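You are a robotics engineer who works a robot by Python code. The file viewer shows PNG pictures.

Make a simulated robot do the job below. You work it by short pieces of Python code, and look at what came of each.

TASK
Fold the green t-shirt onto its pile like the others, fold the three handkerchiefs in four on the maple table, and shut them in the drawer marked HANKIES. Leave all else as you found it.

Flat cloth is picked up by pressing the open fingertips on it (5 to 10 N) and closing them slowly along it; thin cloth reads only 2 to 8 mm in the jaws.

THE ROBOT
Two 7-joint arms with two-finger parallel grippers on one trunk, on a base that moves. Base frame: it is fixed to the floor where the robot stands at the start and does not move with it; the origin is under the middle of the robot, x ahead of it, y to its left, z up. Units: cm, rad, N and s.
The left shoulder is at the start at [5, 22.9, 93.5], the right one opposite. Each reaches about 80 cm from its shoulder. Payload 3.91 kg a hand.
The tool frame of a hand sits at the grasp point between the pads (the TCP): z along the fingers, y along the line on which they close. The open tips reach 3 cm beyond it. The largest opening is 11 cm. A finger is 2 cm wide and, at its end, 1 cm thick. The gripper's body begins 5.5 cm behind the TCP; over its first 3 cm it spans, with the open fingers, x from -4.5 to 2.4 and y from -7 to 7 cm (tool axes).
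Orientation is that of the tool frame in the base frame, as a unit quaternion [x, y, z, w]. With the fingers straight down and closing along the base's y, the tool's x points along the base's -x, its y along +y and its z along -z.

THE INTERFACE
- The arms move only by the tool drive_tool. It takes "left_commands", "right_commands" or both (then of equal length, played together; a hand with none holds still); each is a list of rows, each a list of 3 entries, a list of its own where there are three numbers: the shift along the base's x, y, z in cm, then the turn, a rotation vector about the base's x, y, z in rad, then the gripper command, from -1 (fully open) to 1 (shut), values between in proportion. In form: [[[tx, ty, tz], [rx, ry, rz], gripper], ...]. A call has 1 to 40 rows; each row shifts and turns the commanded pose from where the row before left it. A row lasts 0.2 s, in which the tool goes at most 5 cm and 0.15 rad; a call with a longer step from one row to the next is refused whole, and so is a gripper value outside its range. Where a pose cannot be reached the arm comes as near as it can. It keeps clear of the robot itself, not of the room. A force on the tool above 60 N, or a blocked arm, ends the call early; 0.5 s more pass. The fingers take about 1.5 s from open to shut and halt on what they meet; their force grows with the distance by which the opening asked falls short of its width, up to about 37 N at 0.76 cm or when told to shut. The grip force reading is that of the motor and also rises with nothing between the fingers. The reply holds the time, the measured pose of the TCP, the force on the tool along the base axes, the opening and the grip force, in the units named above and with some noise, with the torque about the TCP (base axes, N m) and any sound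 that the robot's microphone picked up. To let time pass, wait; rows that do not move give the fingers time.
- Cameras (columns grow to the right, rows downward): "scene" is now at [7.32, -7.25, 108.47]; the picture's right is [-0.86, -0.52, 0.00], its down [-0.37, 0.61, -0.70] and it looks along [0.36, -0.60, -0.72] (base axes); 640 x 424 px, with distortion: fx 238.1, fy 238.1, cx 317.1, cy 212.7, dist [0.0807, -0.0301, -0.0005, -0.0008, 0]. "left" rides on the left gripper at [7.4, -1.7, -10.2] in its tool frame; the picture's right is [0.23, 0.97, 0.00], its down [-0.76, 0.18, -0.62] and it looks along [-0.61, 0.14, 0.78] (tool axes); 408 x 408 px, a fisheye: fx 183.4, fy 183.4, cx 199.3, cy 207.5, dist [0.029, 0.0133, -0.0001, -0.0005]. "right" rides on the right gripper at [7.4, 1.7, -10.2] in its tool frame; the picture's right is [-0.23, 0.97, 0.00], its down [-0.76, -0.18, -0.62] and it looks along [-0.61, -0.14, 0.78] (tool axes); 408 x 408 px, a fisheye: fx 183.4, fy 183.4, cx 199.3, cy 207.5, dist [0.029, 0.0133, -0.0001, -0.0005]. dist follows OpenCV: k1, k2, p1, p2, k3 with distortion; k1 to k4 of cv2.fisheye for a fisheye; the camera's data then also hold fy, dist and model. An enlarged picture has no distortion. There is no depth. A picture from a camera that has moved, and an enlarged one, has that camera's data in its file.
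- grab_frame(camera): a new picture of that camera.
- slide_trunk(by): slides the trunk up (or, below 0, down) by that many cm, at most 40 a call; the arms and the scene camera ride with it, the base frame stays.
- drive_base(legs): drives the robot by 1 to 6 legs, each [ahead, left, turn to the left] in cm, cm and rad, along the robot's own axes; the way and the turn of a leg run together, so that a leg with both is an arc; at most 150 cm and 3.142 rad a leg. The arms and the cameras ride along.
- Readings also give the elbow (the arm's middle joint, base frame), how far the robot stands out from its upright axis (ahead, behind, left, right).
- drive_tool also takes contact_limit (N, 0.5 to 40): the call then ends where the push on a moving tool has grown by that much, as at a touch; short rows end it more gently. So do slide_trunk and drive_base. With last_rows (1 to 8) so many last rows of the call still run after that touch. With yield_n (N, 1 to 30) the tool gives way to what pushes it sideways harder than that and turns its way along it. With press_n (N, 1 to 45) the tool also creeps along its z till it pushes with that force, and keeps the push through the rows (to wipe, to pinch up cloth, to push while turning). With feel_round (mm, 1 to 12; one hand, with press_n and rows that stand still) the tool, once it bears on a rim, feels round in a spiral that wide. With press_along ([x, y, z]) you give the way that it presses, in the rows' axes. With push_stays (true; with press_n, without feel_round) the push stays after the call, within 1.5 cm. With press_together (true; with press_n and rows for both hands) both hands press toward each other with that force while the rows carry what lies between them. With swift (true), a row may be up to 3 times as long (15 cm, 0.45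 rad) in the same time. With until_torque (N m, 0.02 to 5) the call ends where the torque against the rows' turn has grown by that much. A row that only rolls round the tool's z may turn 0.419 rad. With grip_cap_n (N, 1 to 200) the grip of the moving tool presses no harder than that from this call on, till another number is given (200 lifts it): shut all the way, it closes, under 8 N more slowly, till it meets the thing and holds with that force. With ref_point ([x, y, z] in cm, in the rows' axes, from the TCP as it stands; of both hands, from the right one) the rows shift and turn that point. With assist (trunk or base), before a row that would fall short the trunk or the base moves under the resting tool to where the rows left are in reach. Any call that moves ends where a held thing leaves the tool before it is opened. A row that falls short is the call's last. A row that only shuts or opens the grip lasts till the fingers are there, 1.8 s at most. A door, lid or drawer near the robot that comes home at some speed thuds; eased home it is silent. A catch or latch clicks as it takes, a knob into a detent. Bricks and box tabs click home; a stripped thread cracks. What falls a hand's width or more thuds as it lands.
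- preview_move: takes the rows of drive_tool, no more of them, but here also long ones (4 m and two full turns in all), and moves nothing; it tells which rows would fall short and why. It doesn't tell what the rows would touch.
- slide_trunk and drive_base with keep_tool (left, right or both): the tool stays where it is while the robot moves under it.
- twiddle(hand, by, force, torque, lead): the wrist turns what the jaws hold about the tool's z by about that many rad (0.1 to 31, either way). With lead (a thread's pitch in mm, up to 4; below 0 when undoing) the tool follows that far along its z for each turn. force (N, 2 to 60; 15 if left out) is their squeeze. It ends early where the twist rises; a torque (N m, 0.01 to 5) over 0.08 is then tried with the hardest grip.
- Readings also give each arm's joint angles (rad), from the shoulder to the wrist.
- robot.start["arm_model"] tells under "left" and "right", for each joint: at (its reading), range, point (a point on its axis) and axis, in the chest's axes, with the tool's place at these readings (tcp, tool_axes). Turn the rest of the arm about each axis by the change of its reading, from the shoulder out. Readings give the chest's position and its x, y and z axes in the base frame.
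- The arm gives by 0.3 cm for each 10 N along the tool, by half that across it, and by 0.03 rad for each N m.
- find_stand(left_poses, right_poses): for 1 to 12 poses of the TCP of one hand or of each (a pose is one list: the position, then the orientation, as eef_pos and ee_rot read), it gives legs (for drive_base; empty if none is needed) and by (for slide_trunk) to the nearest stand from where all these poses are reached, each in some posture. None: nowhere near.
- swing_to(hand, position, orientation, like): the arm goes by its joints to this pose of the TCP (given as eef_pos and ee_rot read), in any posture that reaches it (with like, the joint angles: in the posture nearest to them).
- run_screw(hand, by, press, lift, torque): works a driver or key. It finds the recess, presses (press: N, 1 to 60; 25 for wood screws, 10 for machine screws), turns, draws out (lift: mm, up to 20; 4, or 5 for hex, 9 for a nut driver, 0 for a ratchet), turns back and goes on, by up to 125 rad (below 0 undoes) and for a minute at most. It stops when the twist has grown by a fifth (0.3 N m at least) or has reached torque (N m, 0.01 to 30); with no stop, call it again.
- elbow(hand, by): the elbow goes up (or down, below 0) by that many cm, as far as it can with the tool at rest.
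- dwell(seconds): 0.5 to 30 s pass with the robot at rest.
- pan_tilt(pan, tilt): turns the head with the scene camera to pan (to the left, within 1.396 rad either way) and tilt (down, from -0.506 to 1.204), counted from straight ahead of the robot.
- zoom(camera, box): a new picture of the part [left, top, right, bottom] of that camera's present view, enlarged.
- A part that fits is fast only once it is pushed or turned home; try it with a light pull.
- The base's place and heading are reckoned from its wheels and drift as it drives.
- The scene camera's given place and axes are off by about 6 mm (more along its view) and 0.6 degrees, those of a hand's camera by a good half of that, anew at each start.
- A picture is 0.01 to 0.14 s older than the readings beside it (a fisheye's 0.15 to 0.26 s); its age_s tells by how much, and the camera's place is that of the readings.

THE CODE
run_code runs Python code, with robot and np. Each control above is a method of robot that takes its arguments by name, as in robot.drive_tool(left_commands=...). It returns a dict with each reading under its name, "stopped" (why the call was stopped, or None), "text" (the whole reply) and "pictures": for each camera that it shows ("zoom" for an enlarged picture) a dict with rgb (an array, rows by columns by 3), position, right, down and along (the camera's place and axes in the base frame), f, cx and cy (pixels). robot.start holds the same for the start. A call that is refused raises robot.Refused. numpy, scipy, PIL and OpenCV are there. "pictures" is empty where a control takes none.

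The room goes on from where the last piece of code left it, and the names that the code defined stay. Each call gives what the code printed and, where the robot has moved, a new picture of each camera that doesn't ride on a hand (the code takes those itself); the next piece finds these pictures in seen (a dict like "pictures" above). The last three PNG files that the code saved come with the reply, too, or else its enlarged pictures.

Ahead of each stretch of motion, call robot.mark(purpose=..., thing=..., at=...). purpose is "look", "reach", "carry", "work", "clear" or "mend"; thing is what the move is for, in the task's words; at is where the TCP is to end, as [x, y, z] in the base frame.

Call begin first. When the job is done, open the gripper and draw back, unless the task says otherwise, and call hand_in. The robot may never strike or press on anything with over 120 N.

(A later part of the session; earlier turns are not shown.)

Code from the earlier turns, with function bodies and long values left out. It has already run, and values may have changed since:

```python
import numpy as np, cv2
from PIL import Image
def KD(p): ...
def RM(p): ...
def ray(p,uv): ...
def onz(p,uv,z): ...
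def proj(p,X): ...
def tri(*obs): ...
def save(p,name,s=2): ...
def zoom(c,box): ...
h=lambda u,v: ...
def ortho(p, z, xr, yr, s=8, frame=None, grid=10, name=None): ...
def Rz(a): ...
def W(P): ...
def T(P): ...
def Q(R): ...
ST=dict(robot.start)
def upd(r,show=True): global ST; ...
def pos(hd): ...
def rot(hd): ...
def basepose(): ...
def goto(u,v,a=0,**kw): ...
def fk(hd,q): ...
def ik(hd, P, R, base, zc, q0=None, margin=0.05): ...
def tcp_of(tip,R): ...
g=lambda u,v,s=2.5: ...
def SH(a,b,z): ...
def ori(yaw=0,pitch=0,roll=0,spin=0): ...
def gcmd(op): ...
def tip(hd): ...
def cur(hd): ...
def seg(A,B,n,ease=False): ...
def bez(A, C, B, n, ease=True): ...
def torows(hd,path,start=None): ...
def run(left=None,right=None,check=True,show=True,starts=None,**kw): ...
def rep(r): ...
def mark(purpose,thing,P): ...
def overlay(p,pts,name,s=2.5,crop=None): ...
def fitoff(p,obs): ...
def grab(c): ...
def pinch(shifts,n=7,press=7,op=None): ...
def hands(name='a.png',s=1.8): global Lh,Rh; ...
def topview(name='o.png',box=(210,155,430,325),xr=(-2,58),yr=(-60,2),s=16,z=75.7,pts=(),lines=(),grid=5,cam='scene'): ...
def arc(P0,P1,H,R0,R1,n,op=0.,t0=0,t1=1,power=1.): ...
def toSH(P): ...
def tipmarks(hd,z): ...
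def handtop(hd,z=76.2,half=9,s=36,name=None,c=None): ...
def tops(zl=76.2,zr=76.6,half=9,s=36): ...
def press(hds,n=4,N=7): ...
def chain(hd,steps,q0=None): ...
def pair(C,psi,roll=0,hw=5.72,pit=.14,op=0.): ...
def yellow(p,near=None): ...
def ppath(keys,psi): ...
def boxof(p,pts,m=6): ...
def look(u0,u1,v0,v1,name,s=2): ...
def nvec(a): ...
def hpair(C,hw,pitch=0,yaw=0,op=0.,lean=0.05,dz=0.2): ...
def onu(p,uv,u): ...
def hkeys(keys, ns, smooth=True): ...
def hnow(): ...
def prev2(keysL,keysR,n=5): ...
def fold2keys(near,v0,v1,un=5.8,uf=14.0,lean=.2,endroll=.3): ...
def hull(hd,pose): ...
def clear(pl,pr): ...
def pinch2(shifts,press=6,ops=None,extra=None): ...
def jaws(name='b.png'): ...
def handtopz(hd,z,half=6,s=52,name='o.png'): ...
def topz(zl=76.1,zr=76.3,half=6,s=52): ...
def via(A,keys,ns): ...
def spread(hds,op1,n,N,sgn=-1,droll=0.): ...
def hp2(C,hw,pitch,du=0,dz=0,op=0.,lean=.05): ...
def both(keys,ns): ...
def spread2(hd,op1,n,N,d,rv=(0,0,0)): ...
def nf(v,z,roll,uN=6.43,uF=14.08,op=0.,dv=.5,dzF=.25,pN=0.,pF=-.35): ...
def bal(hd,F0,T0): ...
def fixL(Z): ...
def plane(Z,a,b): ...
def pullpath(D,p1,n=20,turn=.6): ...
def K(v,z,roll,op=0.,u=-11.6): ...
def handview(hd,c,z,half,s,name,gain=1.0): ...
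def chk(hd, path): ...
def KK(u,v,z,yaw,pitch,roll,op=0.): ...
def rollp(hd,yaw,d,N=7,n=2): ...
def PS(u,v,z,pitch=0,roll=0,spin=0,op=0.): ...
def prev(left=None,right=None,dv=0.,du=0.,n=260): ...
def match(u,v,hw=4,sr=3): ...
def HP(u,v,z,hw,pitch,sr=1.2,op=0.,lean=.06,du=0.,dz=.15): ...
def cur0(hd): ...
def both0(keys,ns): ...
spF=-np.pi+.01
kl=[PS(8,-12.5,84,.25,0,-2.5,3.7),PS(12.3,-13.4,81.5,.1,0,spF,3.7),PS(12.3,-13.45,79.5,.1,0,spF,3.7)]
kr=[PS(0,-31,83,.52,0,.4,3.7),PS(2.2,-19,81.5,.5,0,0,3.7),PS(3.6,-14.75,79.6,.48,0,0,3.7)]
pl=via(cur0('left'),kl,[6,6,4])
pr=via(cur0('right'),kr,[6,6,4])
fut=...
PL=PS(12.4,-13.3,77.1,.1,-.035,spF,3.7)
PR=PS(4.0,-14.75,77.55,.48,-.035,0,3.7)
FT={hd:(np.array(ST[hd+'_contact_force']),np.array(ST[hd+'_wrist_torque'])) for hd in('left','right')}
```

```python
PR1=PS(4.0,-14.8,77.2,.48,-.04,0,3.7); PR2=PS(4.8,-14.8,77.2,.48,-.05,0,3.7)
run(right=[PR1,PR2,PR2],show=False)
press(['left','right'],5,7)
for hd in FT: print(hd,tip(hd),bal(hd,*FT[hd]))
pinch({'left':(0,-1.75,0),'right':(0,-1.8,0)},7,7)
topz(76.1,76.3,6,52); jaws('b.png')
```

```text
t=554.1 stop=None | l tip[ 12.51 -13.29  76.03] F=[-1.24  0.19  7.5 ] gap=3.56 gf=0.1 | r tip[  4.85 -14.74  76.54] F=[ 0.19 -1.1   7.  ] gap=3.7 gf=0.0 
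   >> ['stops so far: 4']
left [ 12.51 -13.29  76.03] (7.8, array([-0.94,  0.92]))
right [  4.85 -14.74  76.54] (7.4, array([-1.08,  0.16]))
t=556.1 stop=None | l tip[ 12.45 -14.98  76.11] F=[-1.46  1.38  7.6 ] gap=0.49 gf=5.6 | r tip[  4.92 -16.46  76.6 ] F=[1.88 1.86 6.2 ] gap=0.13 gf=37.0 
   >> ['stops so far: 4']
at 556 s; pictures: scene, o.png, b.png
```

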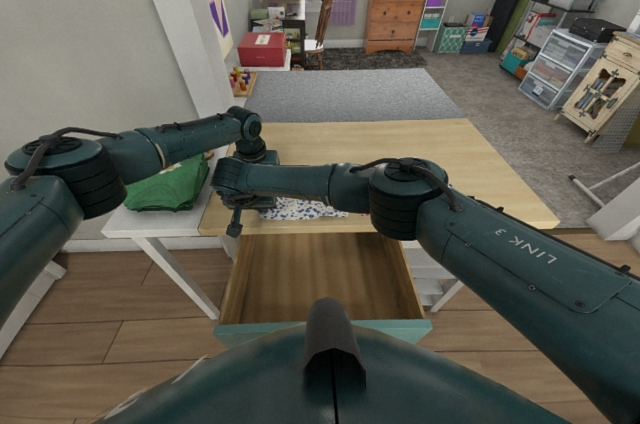

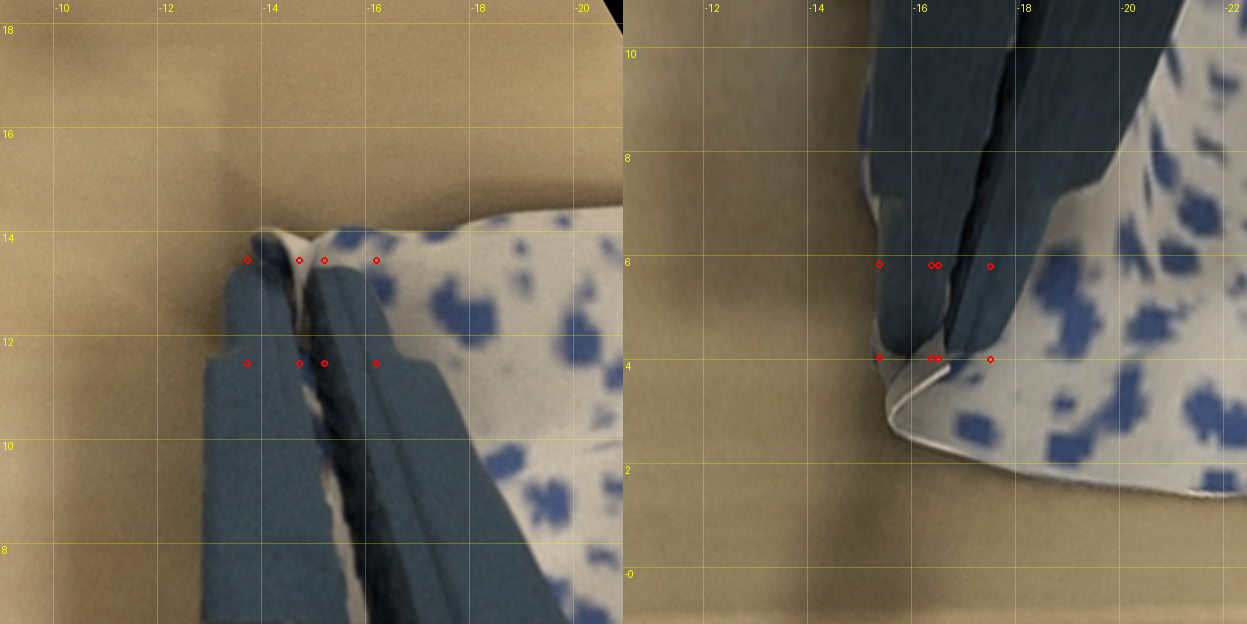

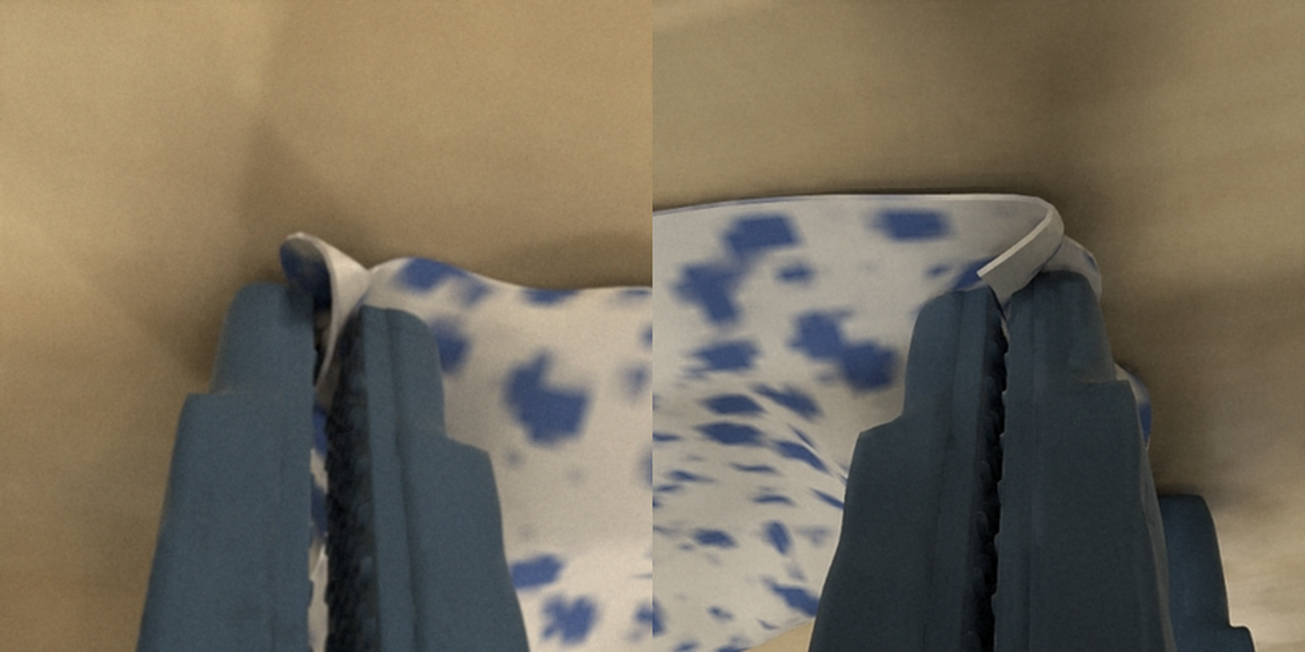

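```python
A=cur0('left'); B=cur0('right')
pl=via(A,[(A[0]+[0,0,.5],A[1],0.),PS(12.5,-15,79.5,.1,0,spF)],[3,3]); pr=via(B,[(B[0]+[0,0,.5],B[1],0.),PS(4.8,-16.3,79.9,.48,0,0)],[3,3])
mark('work','white handkerchief',(12.3,-31,77.5))
run(left=pl,right=pr)
hands('a.png'); jaws('b.png')
```

```text
t=558.7 stop=None | l tip[ 12.4  -15.07  79.09] F=[-1.37 -0.61 -0.6 ] gap=0.17 gf=37.4 | r tip[  4.69 -16.39  79.45] F=[ 2.33  0.32 -0.2 ] gap=0.1 gf=37.3 
   >> ['stops so far: 4']
at 559 s; pictures: scene, a.png, b.png
```

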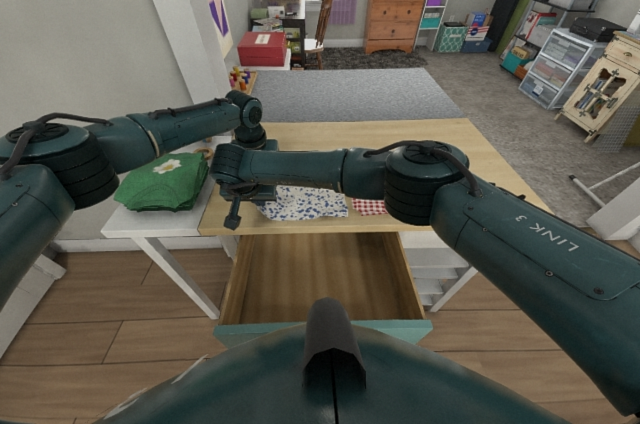

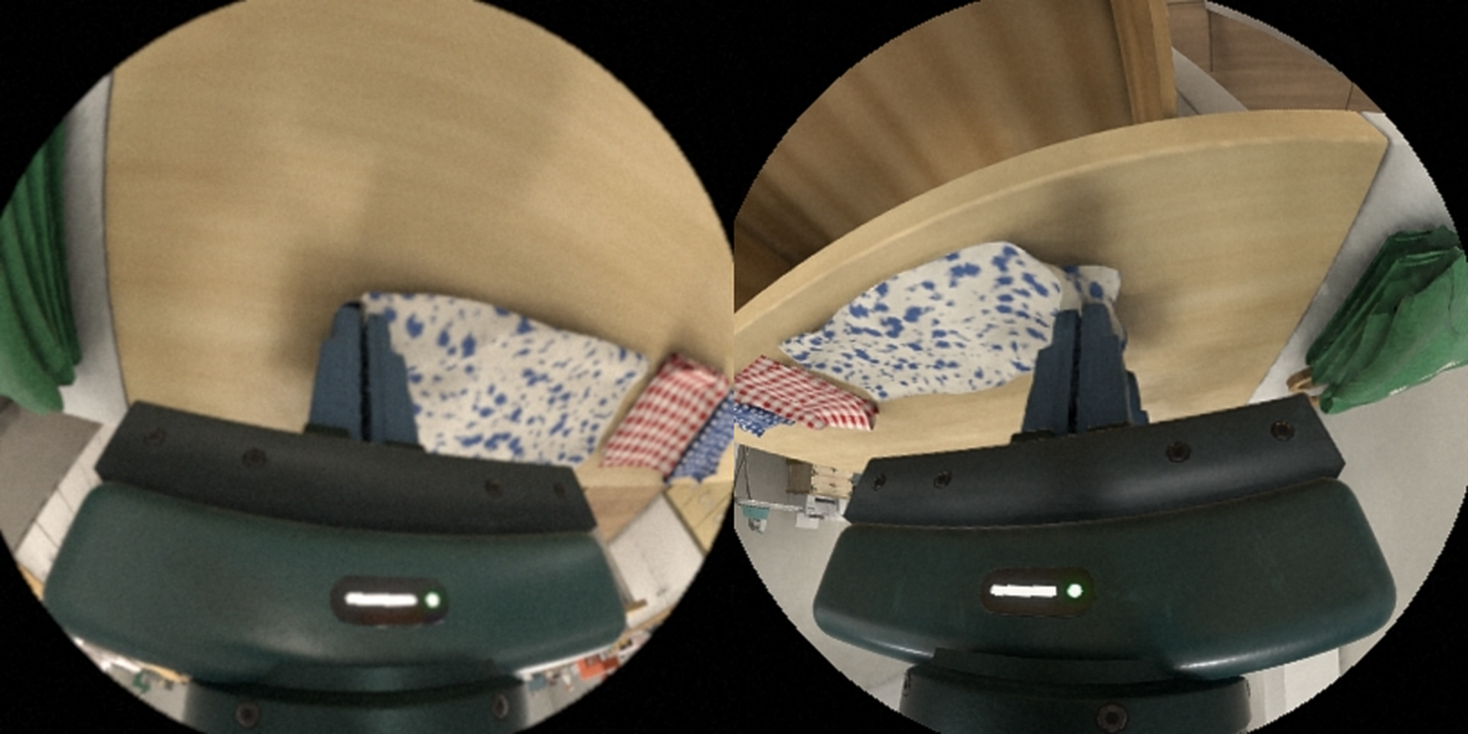

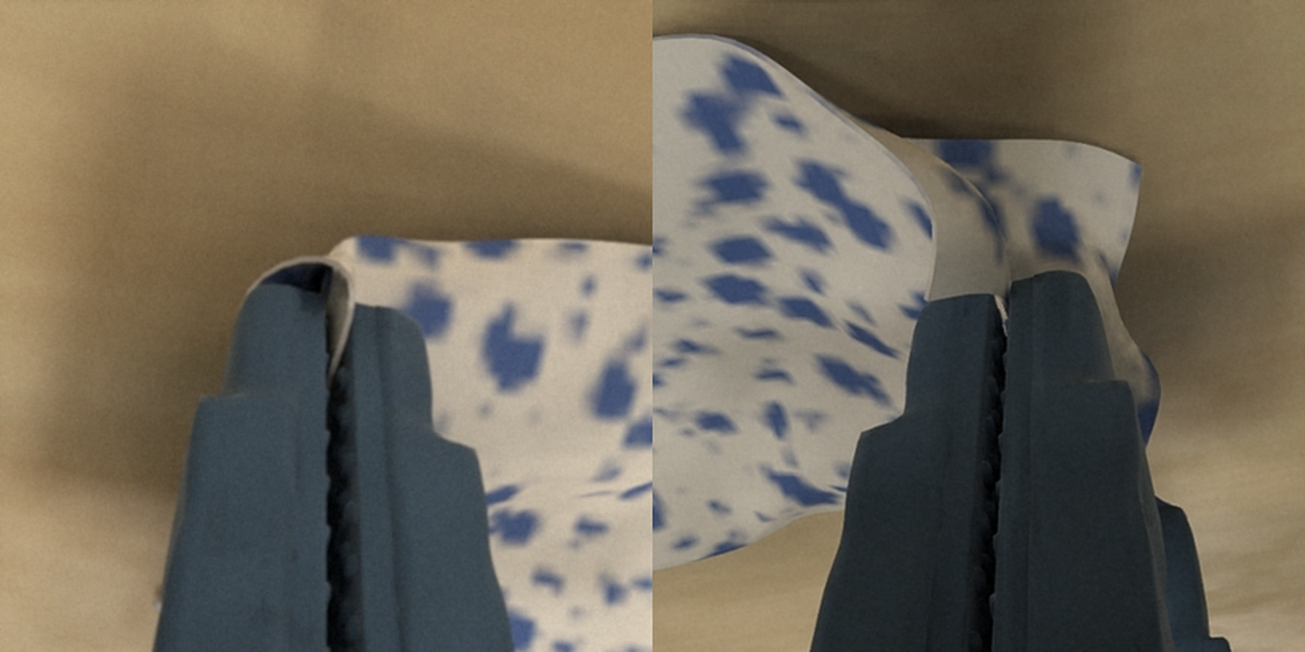

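```python
Image.fromarray(handtopz('right',76.2,6,60)).save('o.png'); save(zoom('scene',[240,180,300,225]),'z.png',1.8); save(zoom('right',[150,110,250,210]),'r.png',2)
```

```text
at 559 s; pictures: o.png, z.png, r.png
```

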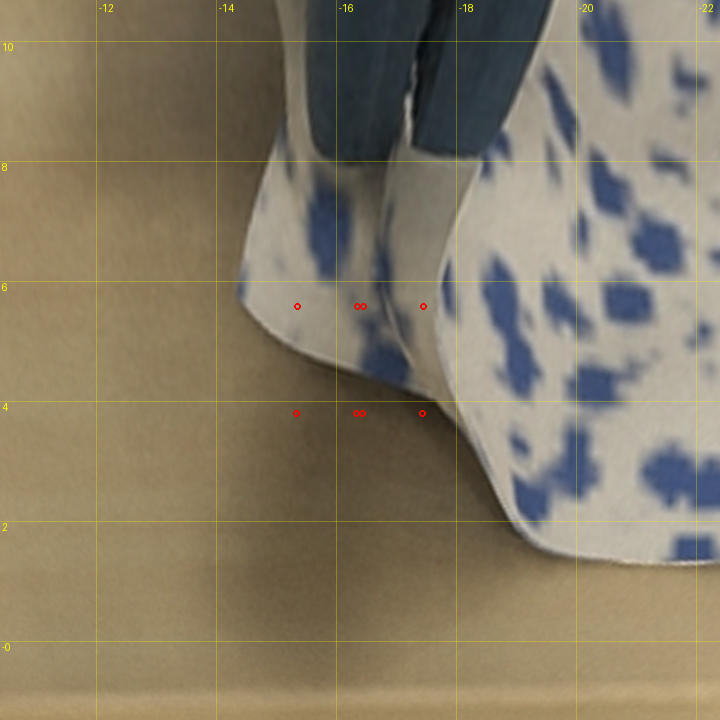

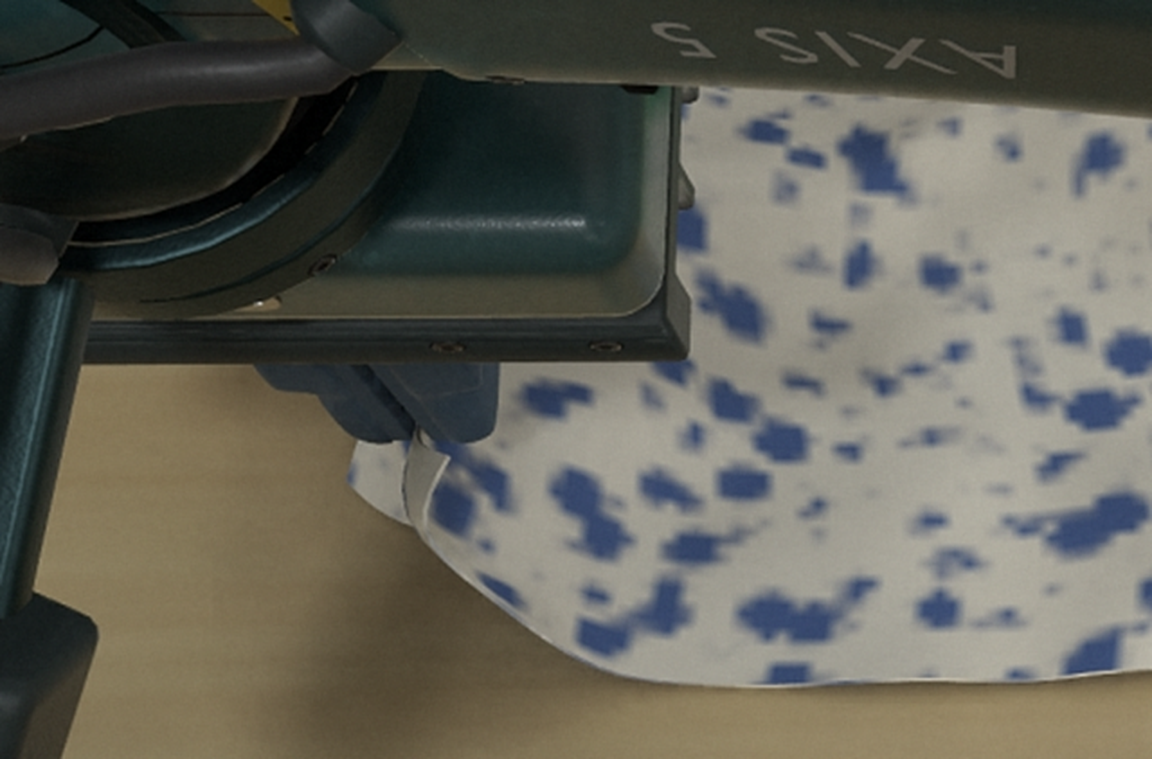

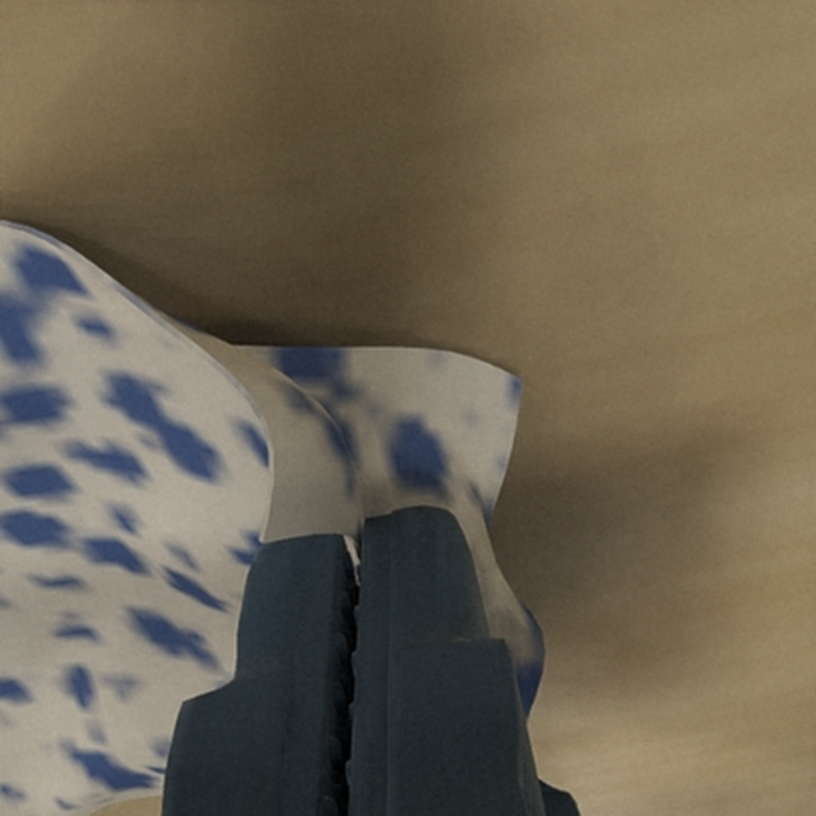

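```python
def hz(hd,box):
    Z=dict(zoom(hd,box)); k=Z['f']/183.4
    if hd=='left': Z['cx']+=3*k;Z['cy']+=2.5*k
    else: Z['cx']-=5*k;Z['cy']-=2*k
    return Z
Zs=zoom('scene',[240,180,300,225]); Zr=hz('right',[150,110,250,210])
for nm,a,b in [('lower corner',(347/1.8,483/1.8),(521/2,376/2)),('top corner',(447/1.8,457/1.8),(263/2,541/2)),('finger',(452/1.8,443/1.8),(300/2,536/2)),('spot on table',(625/1.8,635/1.8),(45/2,270/2))]:
    X,e=tri((Zs,a),(Zr,b)); print(nm,np.round(T(X),1),e)
print(tip('right'))
```

```text
lower corner [  4.7 -14.5  76.7] [0.3, 0.3]
top corner [  1.9 -17.1  80.3] [0.28, 0.28]
finger [  2.8 -17.   79.7] [0.29, 0.29]
spot on table [  2.2 -19.3  75.9] [0.29, 0.29]
[  4.69 -16.39  79.45]
at 559 s; pictures: 1190_zoom.png, 1191_zoom.png
```

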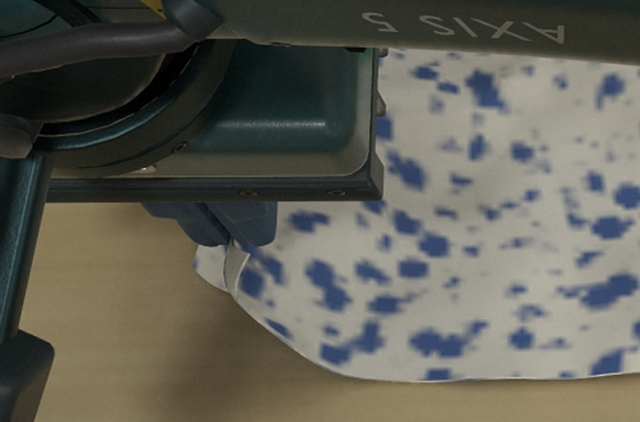

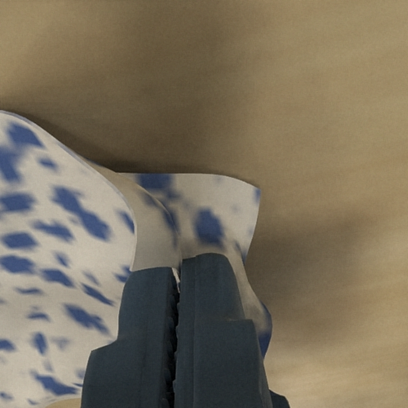

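```python
pl=via(cur0('left'),[PS(12.3,-15,78.2,.1,0,spF),PS(12.2,-15,77.8,.1,0,spF)],[3,4])
pr=via(cur0('right'),[PS(4.9,-15.9,78.6,.48,-.02,0,1.6),PS(5.2,-14.8,78.2,.48,-.06,0,4.2)],[3,4])
pl+=[pl[-1]]*2; pr+=[pr[-1]]*2
print(clear(pl,pr))
mark('mend','white handkerchief',pr[-1][0])
run(left=pl,right=pr)
Image.fromarray(handtopz('right',76.2,6,60)).save('o.png'); save(zoom('scene',[240,180,300,225]),'z.png',1.8); save(zoom('right',[140,110,250,220]),'r.png',2)
```

```text
[2.3, 2.2, 2.1, 1.9, 1.8, 1.8, 1.8, 1.8, 1.8]
t=560.7 stop=None | l tip[ 12.24 -14.96  77.79] F=[ 0.39 -0.5  -0.4 ] gap=0.17 gf=36.8 | r tip[  5.16 -14.79  78.19] F=[ 0.85  0.31 -0.6 ] gap=4.22 gf=0.1 
   >> ['stops so far: 4']
at 561 s; pictures: scene, o.png, z.png, r.png
```

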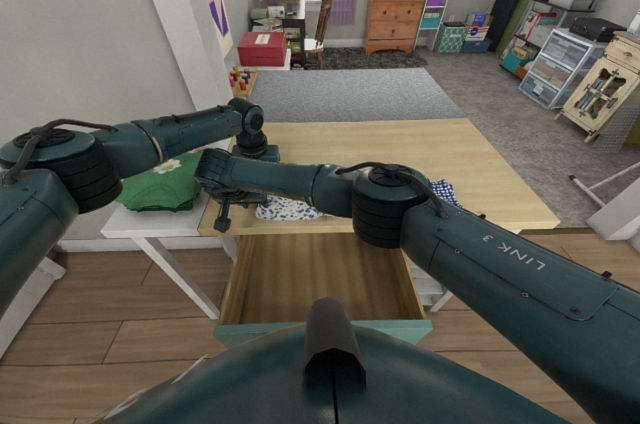

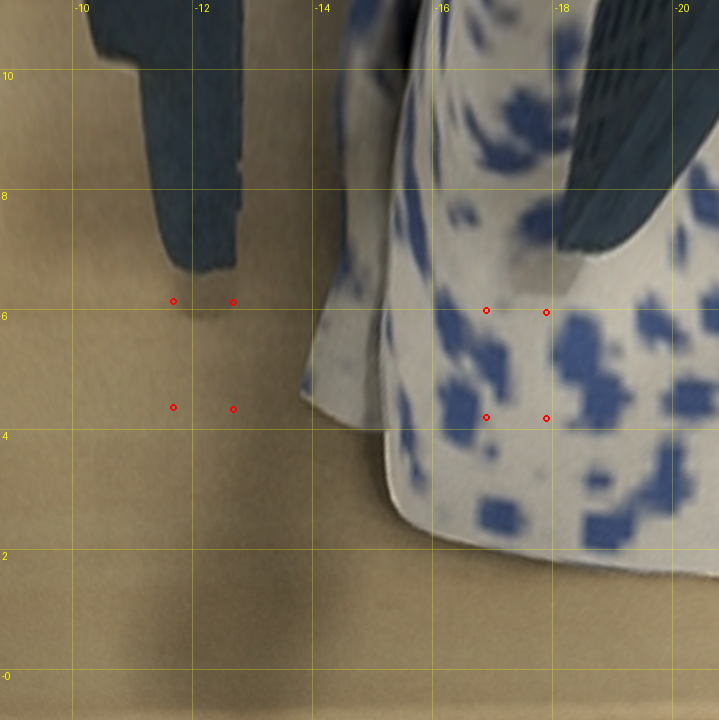

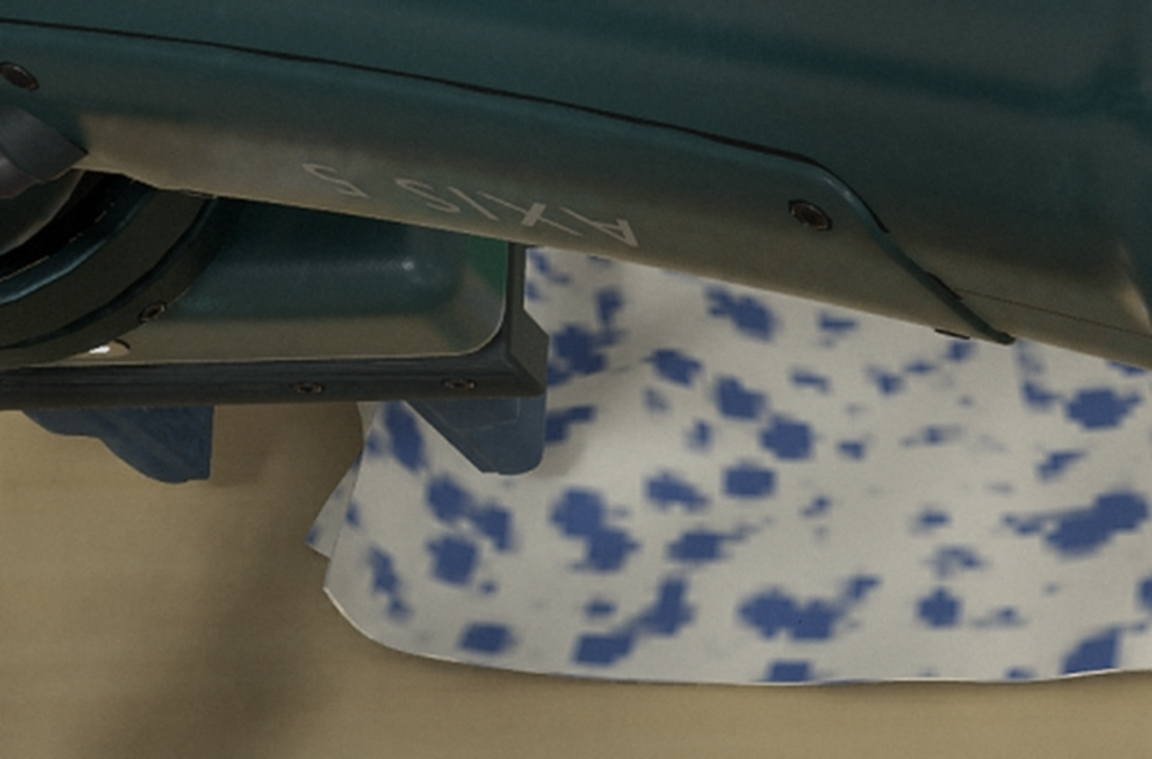

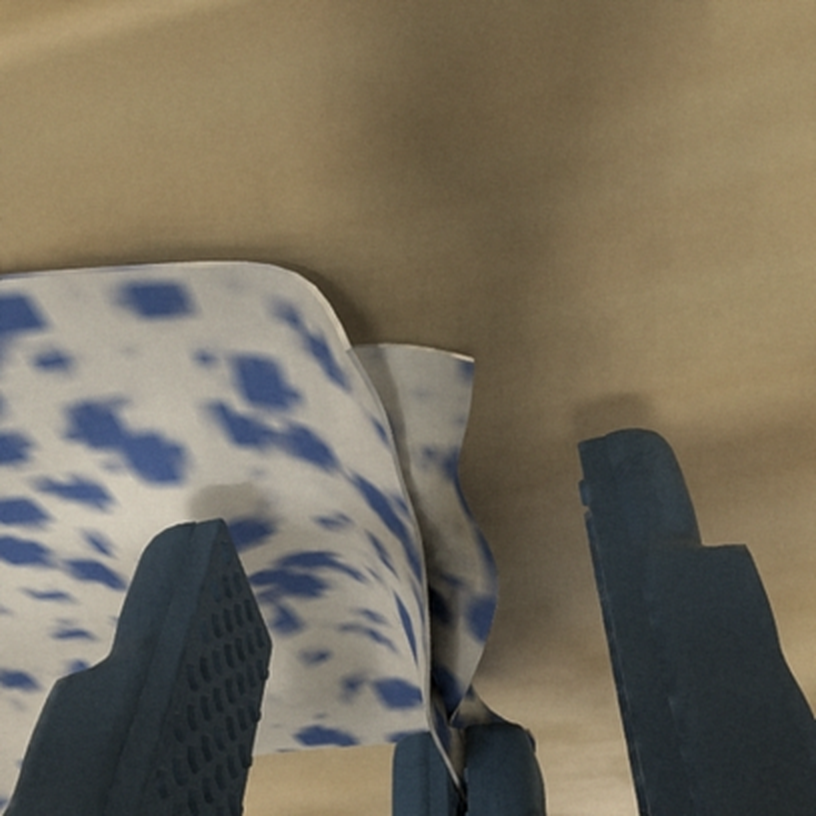

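```python
PLh=PS(12.2,-15,77.8,.03,0,spF); PR=PS(5.9,-15.15,77.5,.48,-.065,0,4.2)
pl=seg(cur0('left'),PLh,3)+[PLh]*2; pr=seg(cur0('right'),PR,3)+[PR]*2
print(clear(pl,pr))
run(left=pl,right=pr,show=False)
FT['right']=(np.array(ST['right_contact_force']),np.array(ST['right_wrist_torque']))
press(['right'],6,7); b=bal('right',*FT['right']); print(tip('right'),b)
Image.fromarray(handtopz('right',76.2,6,60)).save('o.png'); save(zoom('right',[140,110,250,220]),'r.png',2)
```

```text
[2.0, 1.9, 1.6, 1.6, 1.6]
t=562.6 stop=None | l tip[ 12.21 -15.05  77.82] F=[ 0.27 -0.44 -0.4 ] gap=0.17 gf=36.9 | r tip[  5.86 -15.33  76.9 ] F=[ 0.83 -0.23 -0.6 ] gap=4.22 gf=0.1 
   >> ['right hand out of reach, approached as far as the arm can: row 2 (row 2: joint 2 at its end (1 is at the shoulder); short by 0.0 cm and 0.0 rad)', 'stops so far: 4']
[  5.86 -15.33  76.9 ] (-0.1, array([-10.64,   6.19]))
at 563 s; pictures: scene, o.png, r.png
```

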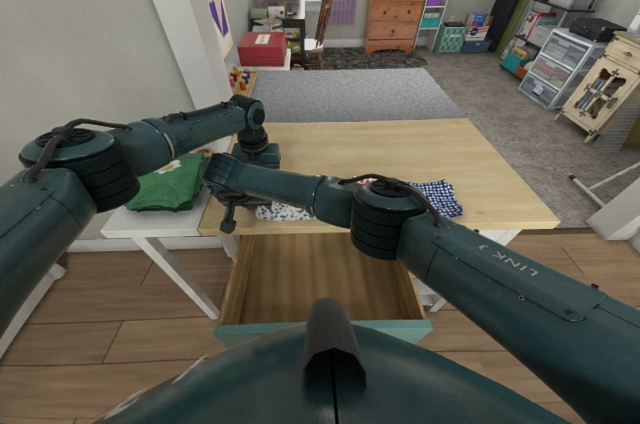

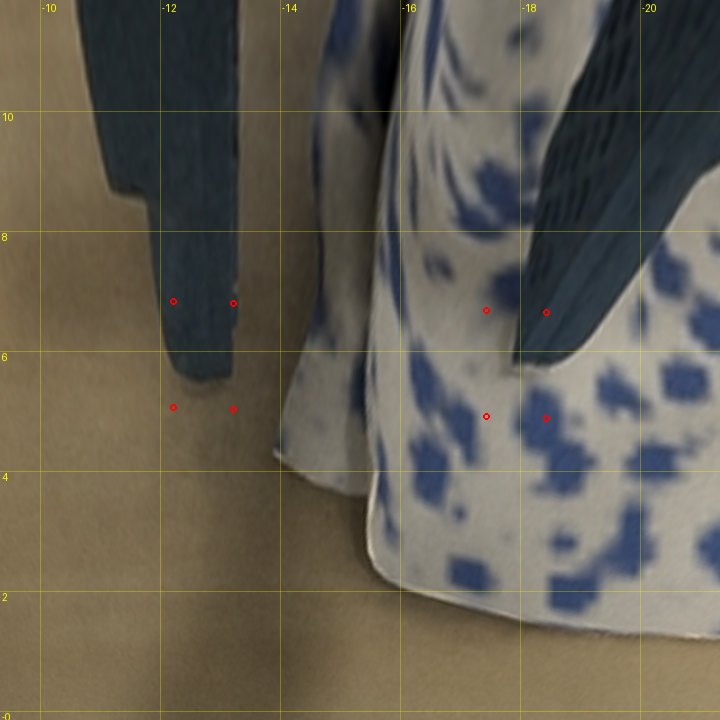

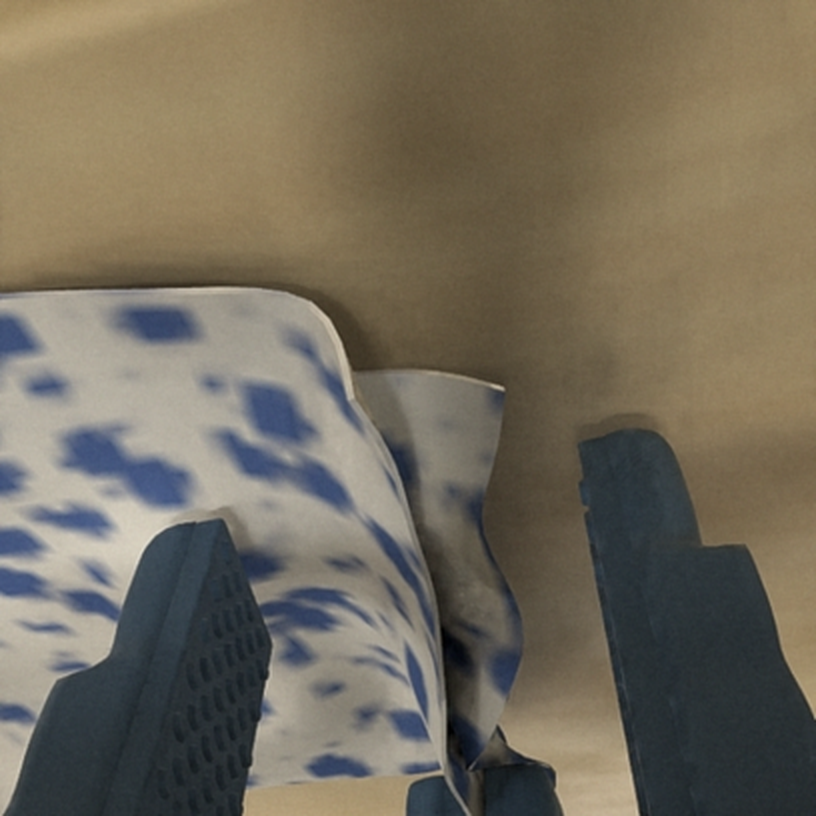

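```python
print(ST['right_joint angles'],T(np.array(ST['right_elbow'])),ST['chest position'])
for (u,v,p,r) in [(5.8,-15.3,.48,-.065),(5.7,-15.7,.48,-.065),(5.7,-15.7,.52,-.065),(5.7,-15.7,.55,-.05),(5.7,-15.8,.48,-.05)]:
    P=PS(u,v,76.2,p,r,0,3.7); print(u,v,p,r,prev(None,seg(cur0('right'),P,3),n=400))
```

```text
[1.257, -0.414, -1.581, 0.675, -2.32, 1.286, -1.913] [-19.24 -39.48 101.39] [-13.42, -29.15, 110.01]
5.8 -15.3 0.48 -0.065 every row is in reach
5.7 -15.7 0.48 -0.065 every row is in reach
5.7 -15.7 0.52 -0.065 every row is in reach
5.7 -15.7 0.55 -0.05 every row is in reach
5.7 -15.8 0.48 -0.05 every row is in reach
at 563 s; pictures: scene
```

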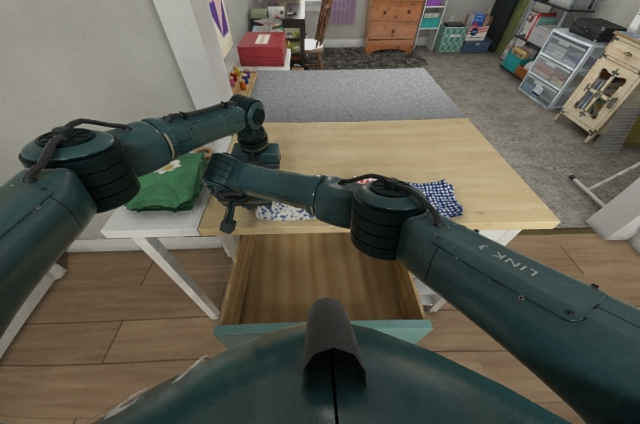

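```python
P=PS(5.75,-15.65,76.85,.52,-.06,0,3.8)
run(right=seg(cur0('right'),P,2),show=False)
press(['right'],5,7); b=bal('right',*FT['right']); print(tip('right'),b)
if b[0]>4:
    if b[1][1]<-.6: rollp('right',0,-.02); print(bal('right',*FT['right']))
    pinch({'right':(0,-1.8,0)},7,7)
Image.fromarray(handtopz('right',76.2,6,60)).save('o.png'); save(zoom('right',[140,110,250,220]),'r.png',2)
```

```text
t=564.5 stop=None | l tip[ 12.16 -15.08  77.85] F=[ 0.23 -0.34 -0.4 ] gap=0.17 gf=37.2 | r tip[  5.76 -15.56  76.63] F=[-0.95 -2.37  8.  ] gap=3.76 gf=0.2 
   >> ['stops so far: 4']
[  5.76 -15.56  76.63] (8.5, array([-1.11,  1.25]))
t=566.5 stop=None | l tip[ 12.17 -15.05  77.85] F=[ 0.15 -0.69 -0.5 ] gap=0.17 gf=37.3 | r tip[  5.69 -17.16  76.59] F=[0.85 2.33 7.3 ] gap=0.56 gf=7.8 
   >> ['stops so far: 4']
at 567 s; pictures: scene, o.png, r.png
```

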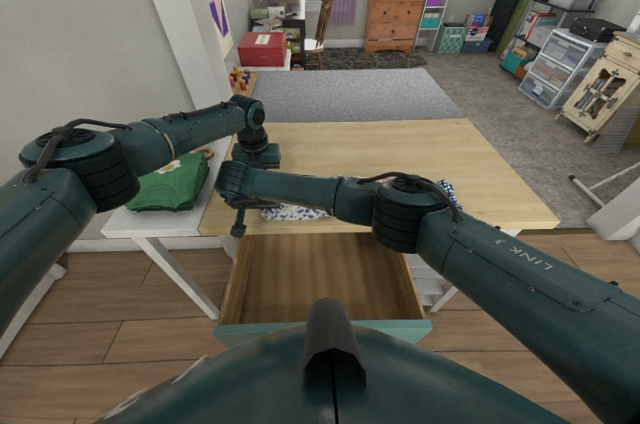

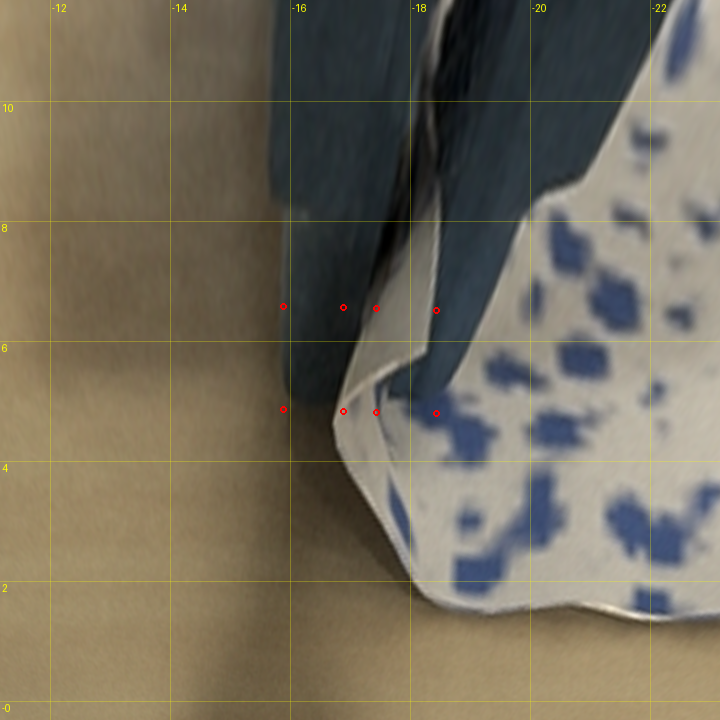

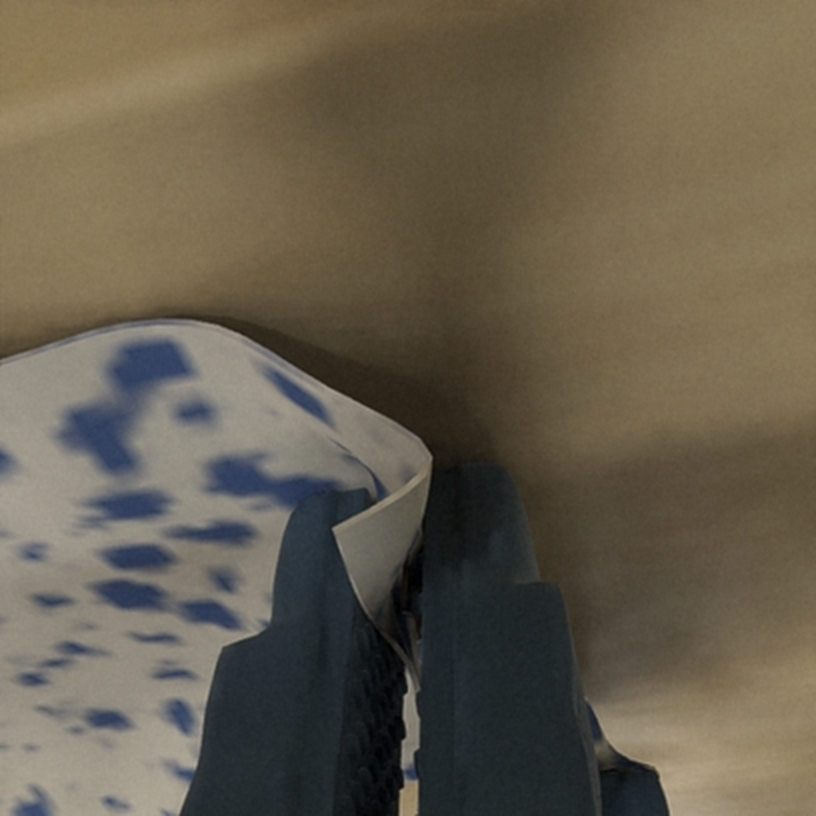

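```python
A=cur0('left'); B=cur0('right')
def F2(v,z,roll,pF,pN,op=0.,uF=12.3,uN=5.55,dv=-.8,dz=.45): return PS(uF,v,z,pF,roll,spF,op),PS(uN,v+dv,z+dz,pN,roll,0,op)
k1=F2(-15.4,82,.03,.08,.55); k2=F2(-17.5,87,.1,.15,.62)
pl=via(A,[A,k1[0],k2[0]],[3,5,5]); pr=via(B,[(B[0]+[0,0,.5],B[1],0.),k1[1],k2[1]],[3,5,5])
print(clear(pl,pr))
mark('work','white handkerchief',(12.3,-31,77.5))
run(left=pl,right=pr)
hands('a.png'); jaws('b.png'); Z=topview('o.png',box=(240,170,390,240),xr=(-3,20),yr=(-46,-8),s=30,z=76.0,grid=5)
```

```text
[2.0, 2.0, 2.1, 2.2, 2.4, 2.7, 2.5, 2.3, 2.2, 2.1, 2.1, 2.0, 1.9]
t=569.6 stop=None | l tip[ 12.36 -17.46  86.96] F=[-1.25 -0.67  0.1 ] gap=0.17 gf=37.0 | r tip[  5.6  -18.53  87.1 ] F=[ 2.95  0.97 -1.4 ] gap=0.23 gf=37.1 
   >> ['stops so far: 4']
at 570 s; pictures: scene, a.png, b.png, o.png
```

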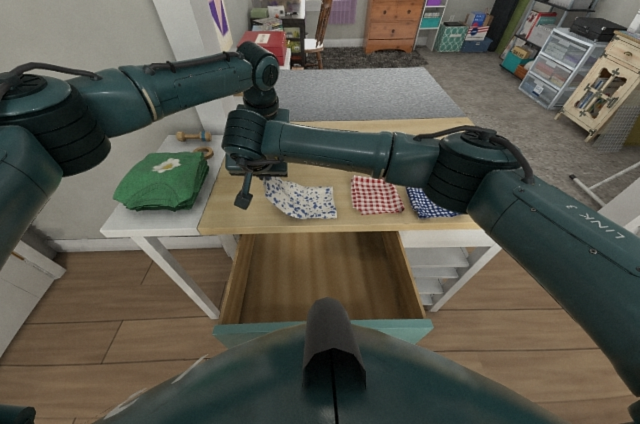

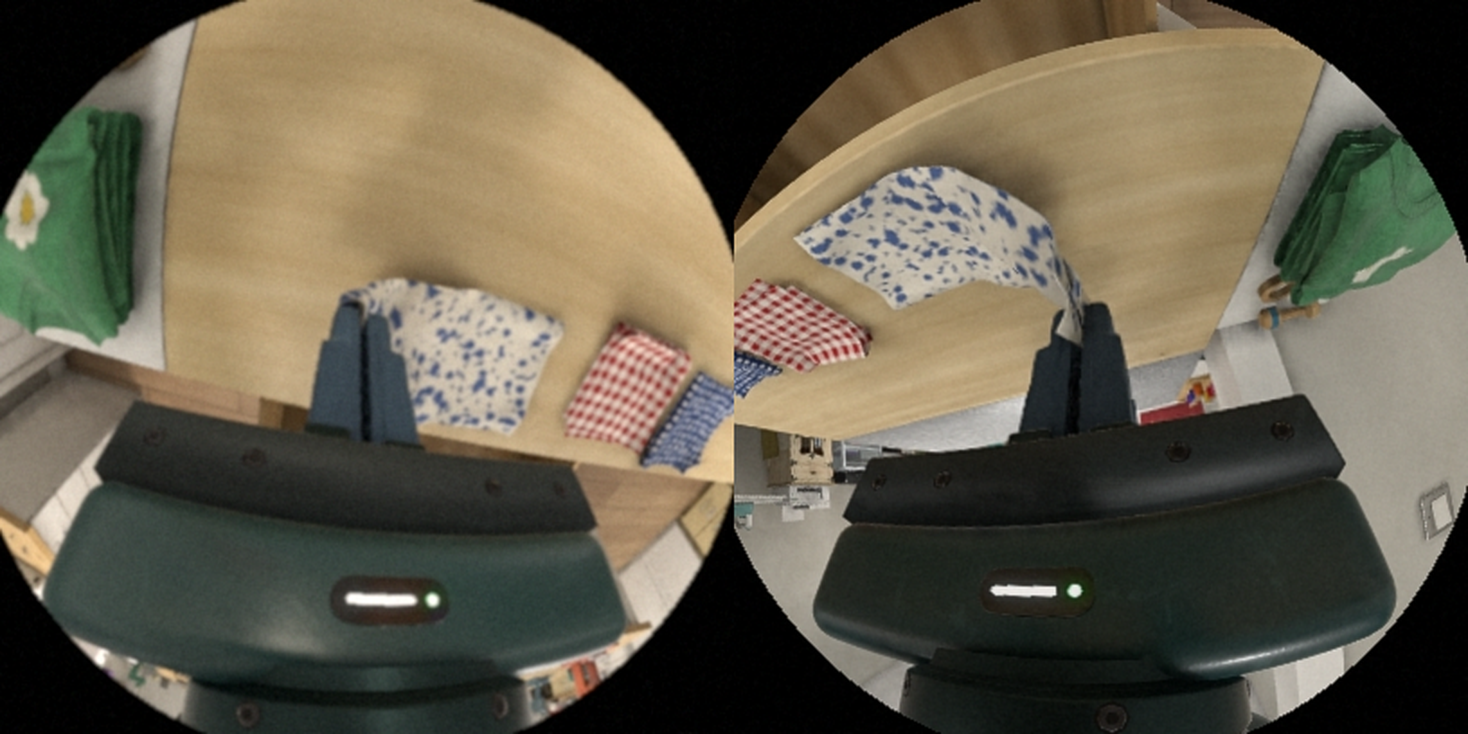

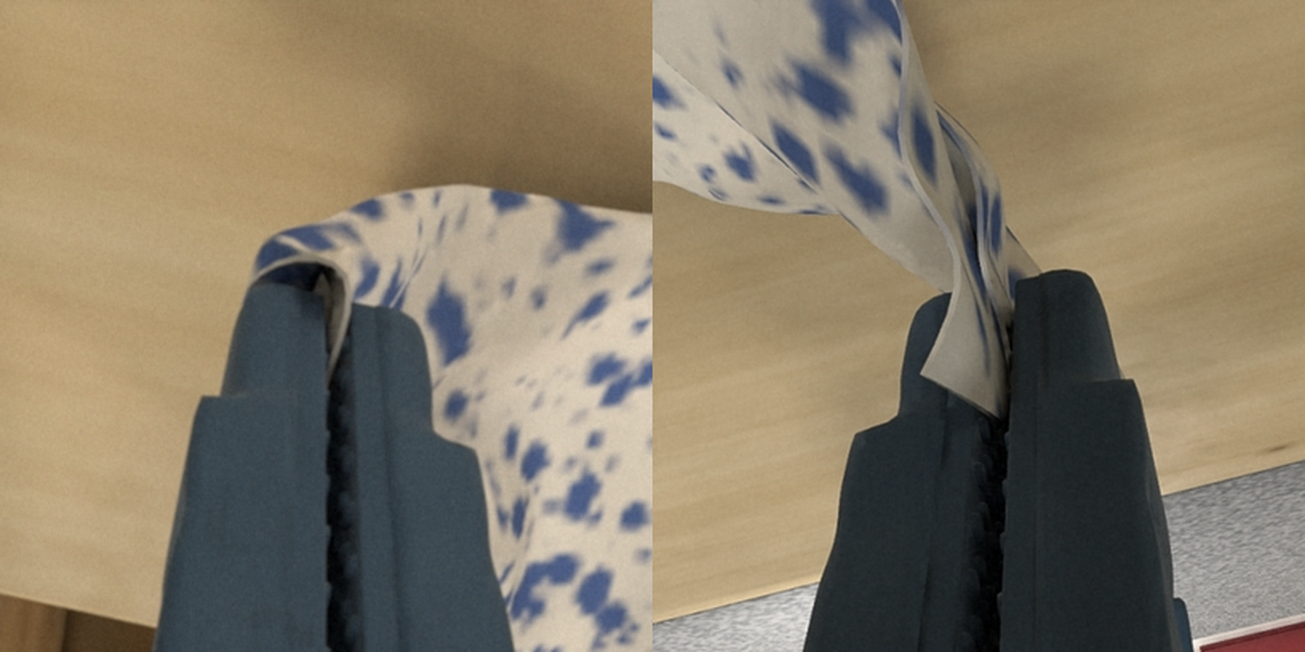

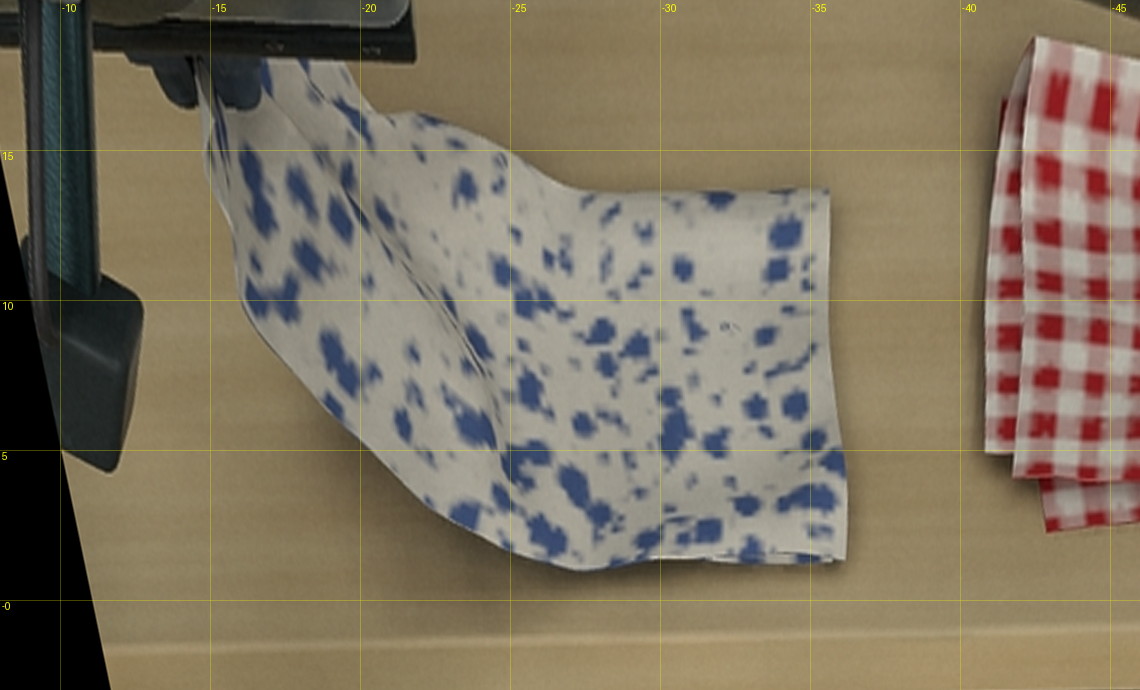

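```python
for roll,pF in ((.3,.2),(.3,.27),(.25,.24),(.2,.2),(.2,.27),(.15,.25)):
    pN=pF+.46
    keys=[F2(-22.5,86,.17,.17,.63,uF=11.9,uN=5.5),F2(-28,83.3,roll*.85,(pF+.17)/2,(pN+.63)/2,uF=11.6,uN=5.2),F2(-32.4,78.3,roll,pF,pN,uF=11.4,uN=5.0)]
    pl,pr=both0(keys,[4,4,6])
    e=[F2(-33.2,77.3,roll,pF,pN,uF=11.4,uN=5.0),F2(-36.5,79.5,roll-.12,pF,pN,uF=11.4,uN=5.0)]
    t=prev(pl+[x[0] for x in e],pr+[x[1] for x in e]); print(roll,pF,t)
    if 'every row' in t: break
RL,PFe,PNe=roll,pF,pN
print(min(clear(pl,pr)))
run(left=pl,right=pr)
topz(76.1,76.3,6,52); hands('a.png')
```

```text
0.3 0.2 left hand would fall short: row 13, 14, 15 (row 13: joint 2 at its end (1 is at the shoulder); short by 0.5 cm and 0.0 rad; no clear posture reaches the last pose from here; it does with the base 10.0 cm ahead and 0.0 to the left and the trunk moved by -15.0; 
0.3 0.27 left hand would fall short: row 15 (row 15: joint 2 at its end (1 is at the shoulder); short by 0.6 cm and 0.0 rad; the last pose is in reach with the trunk moved by -10.0 cm; with assist the robot looks for a place from which the rows are in reach)
0.25 0.24 every row is in reach
1.0
t=573.3 stop=None | l tip[ 11.45 -32.49  78.31] F=[ 0.31 -0.85 -0.2 ] gap=0.17 gf=36.8 | r tip[  4.99 -33.18  78.78] F=[ 1.84  0.78 -0.1 ] gap=0.23 gf=36.4 
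   >> ['stops so far: 4']
at 573 s; pictures: scene, o.png, a.png
```

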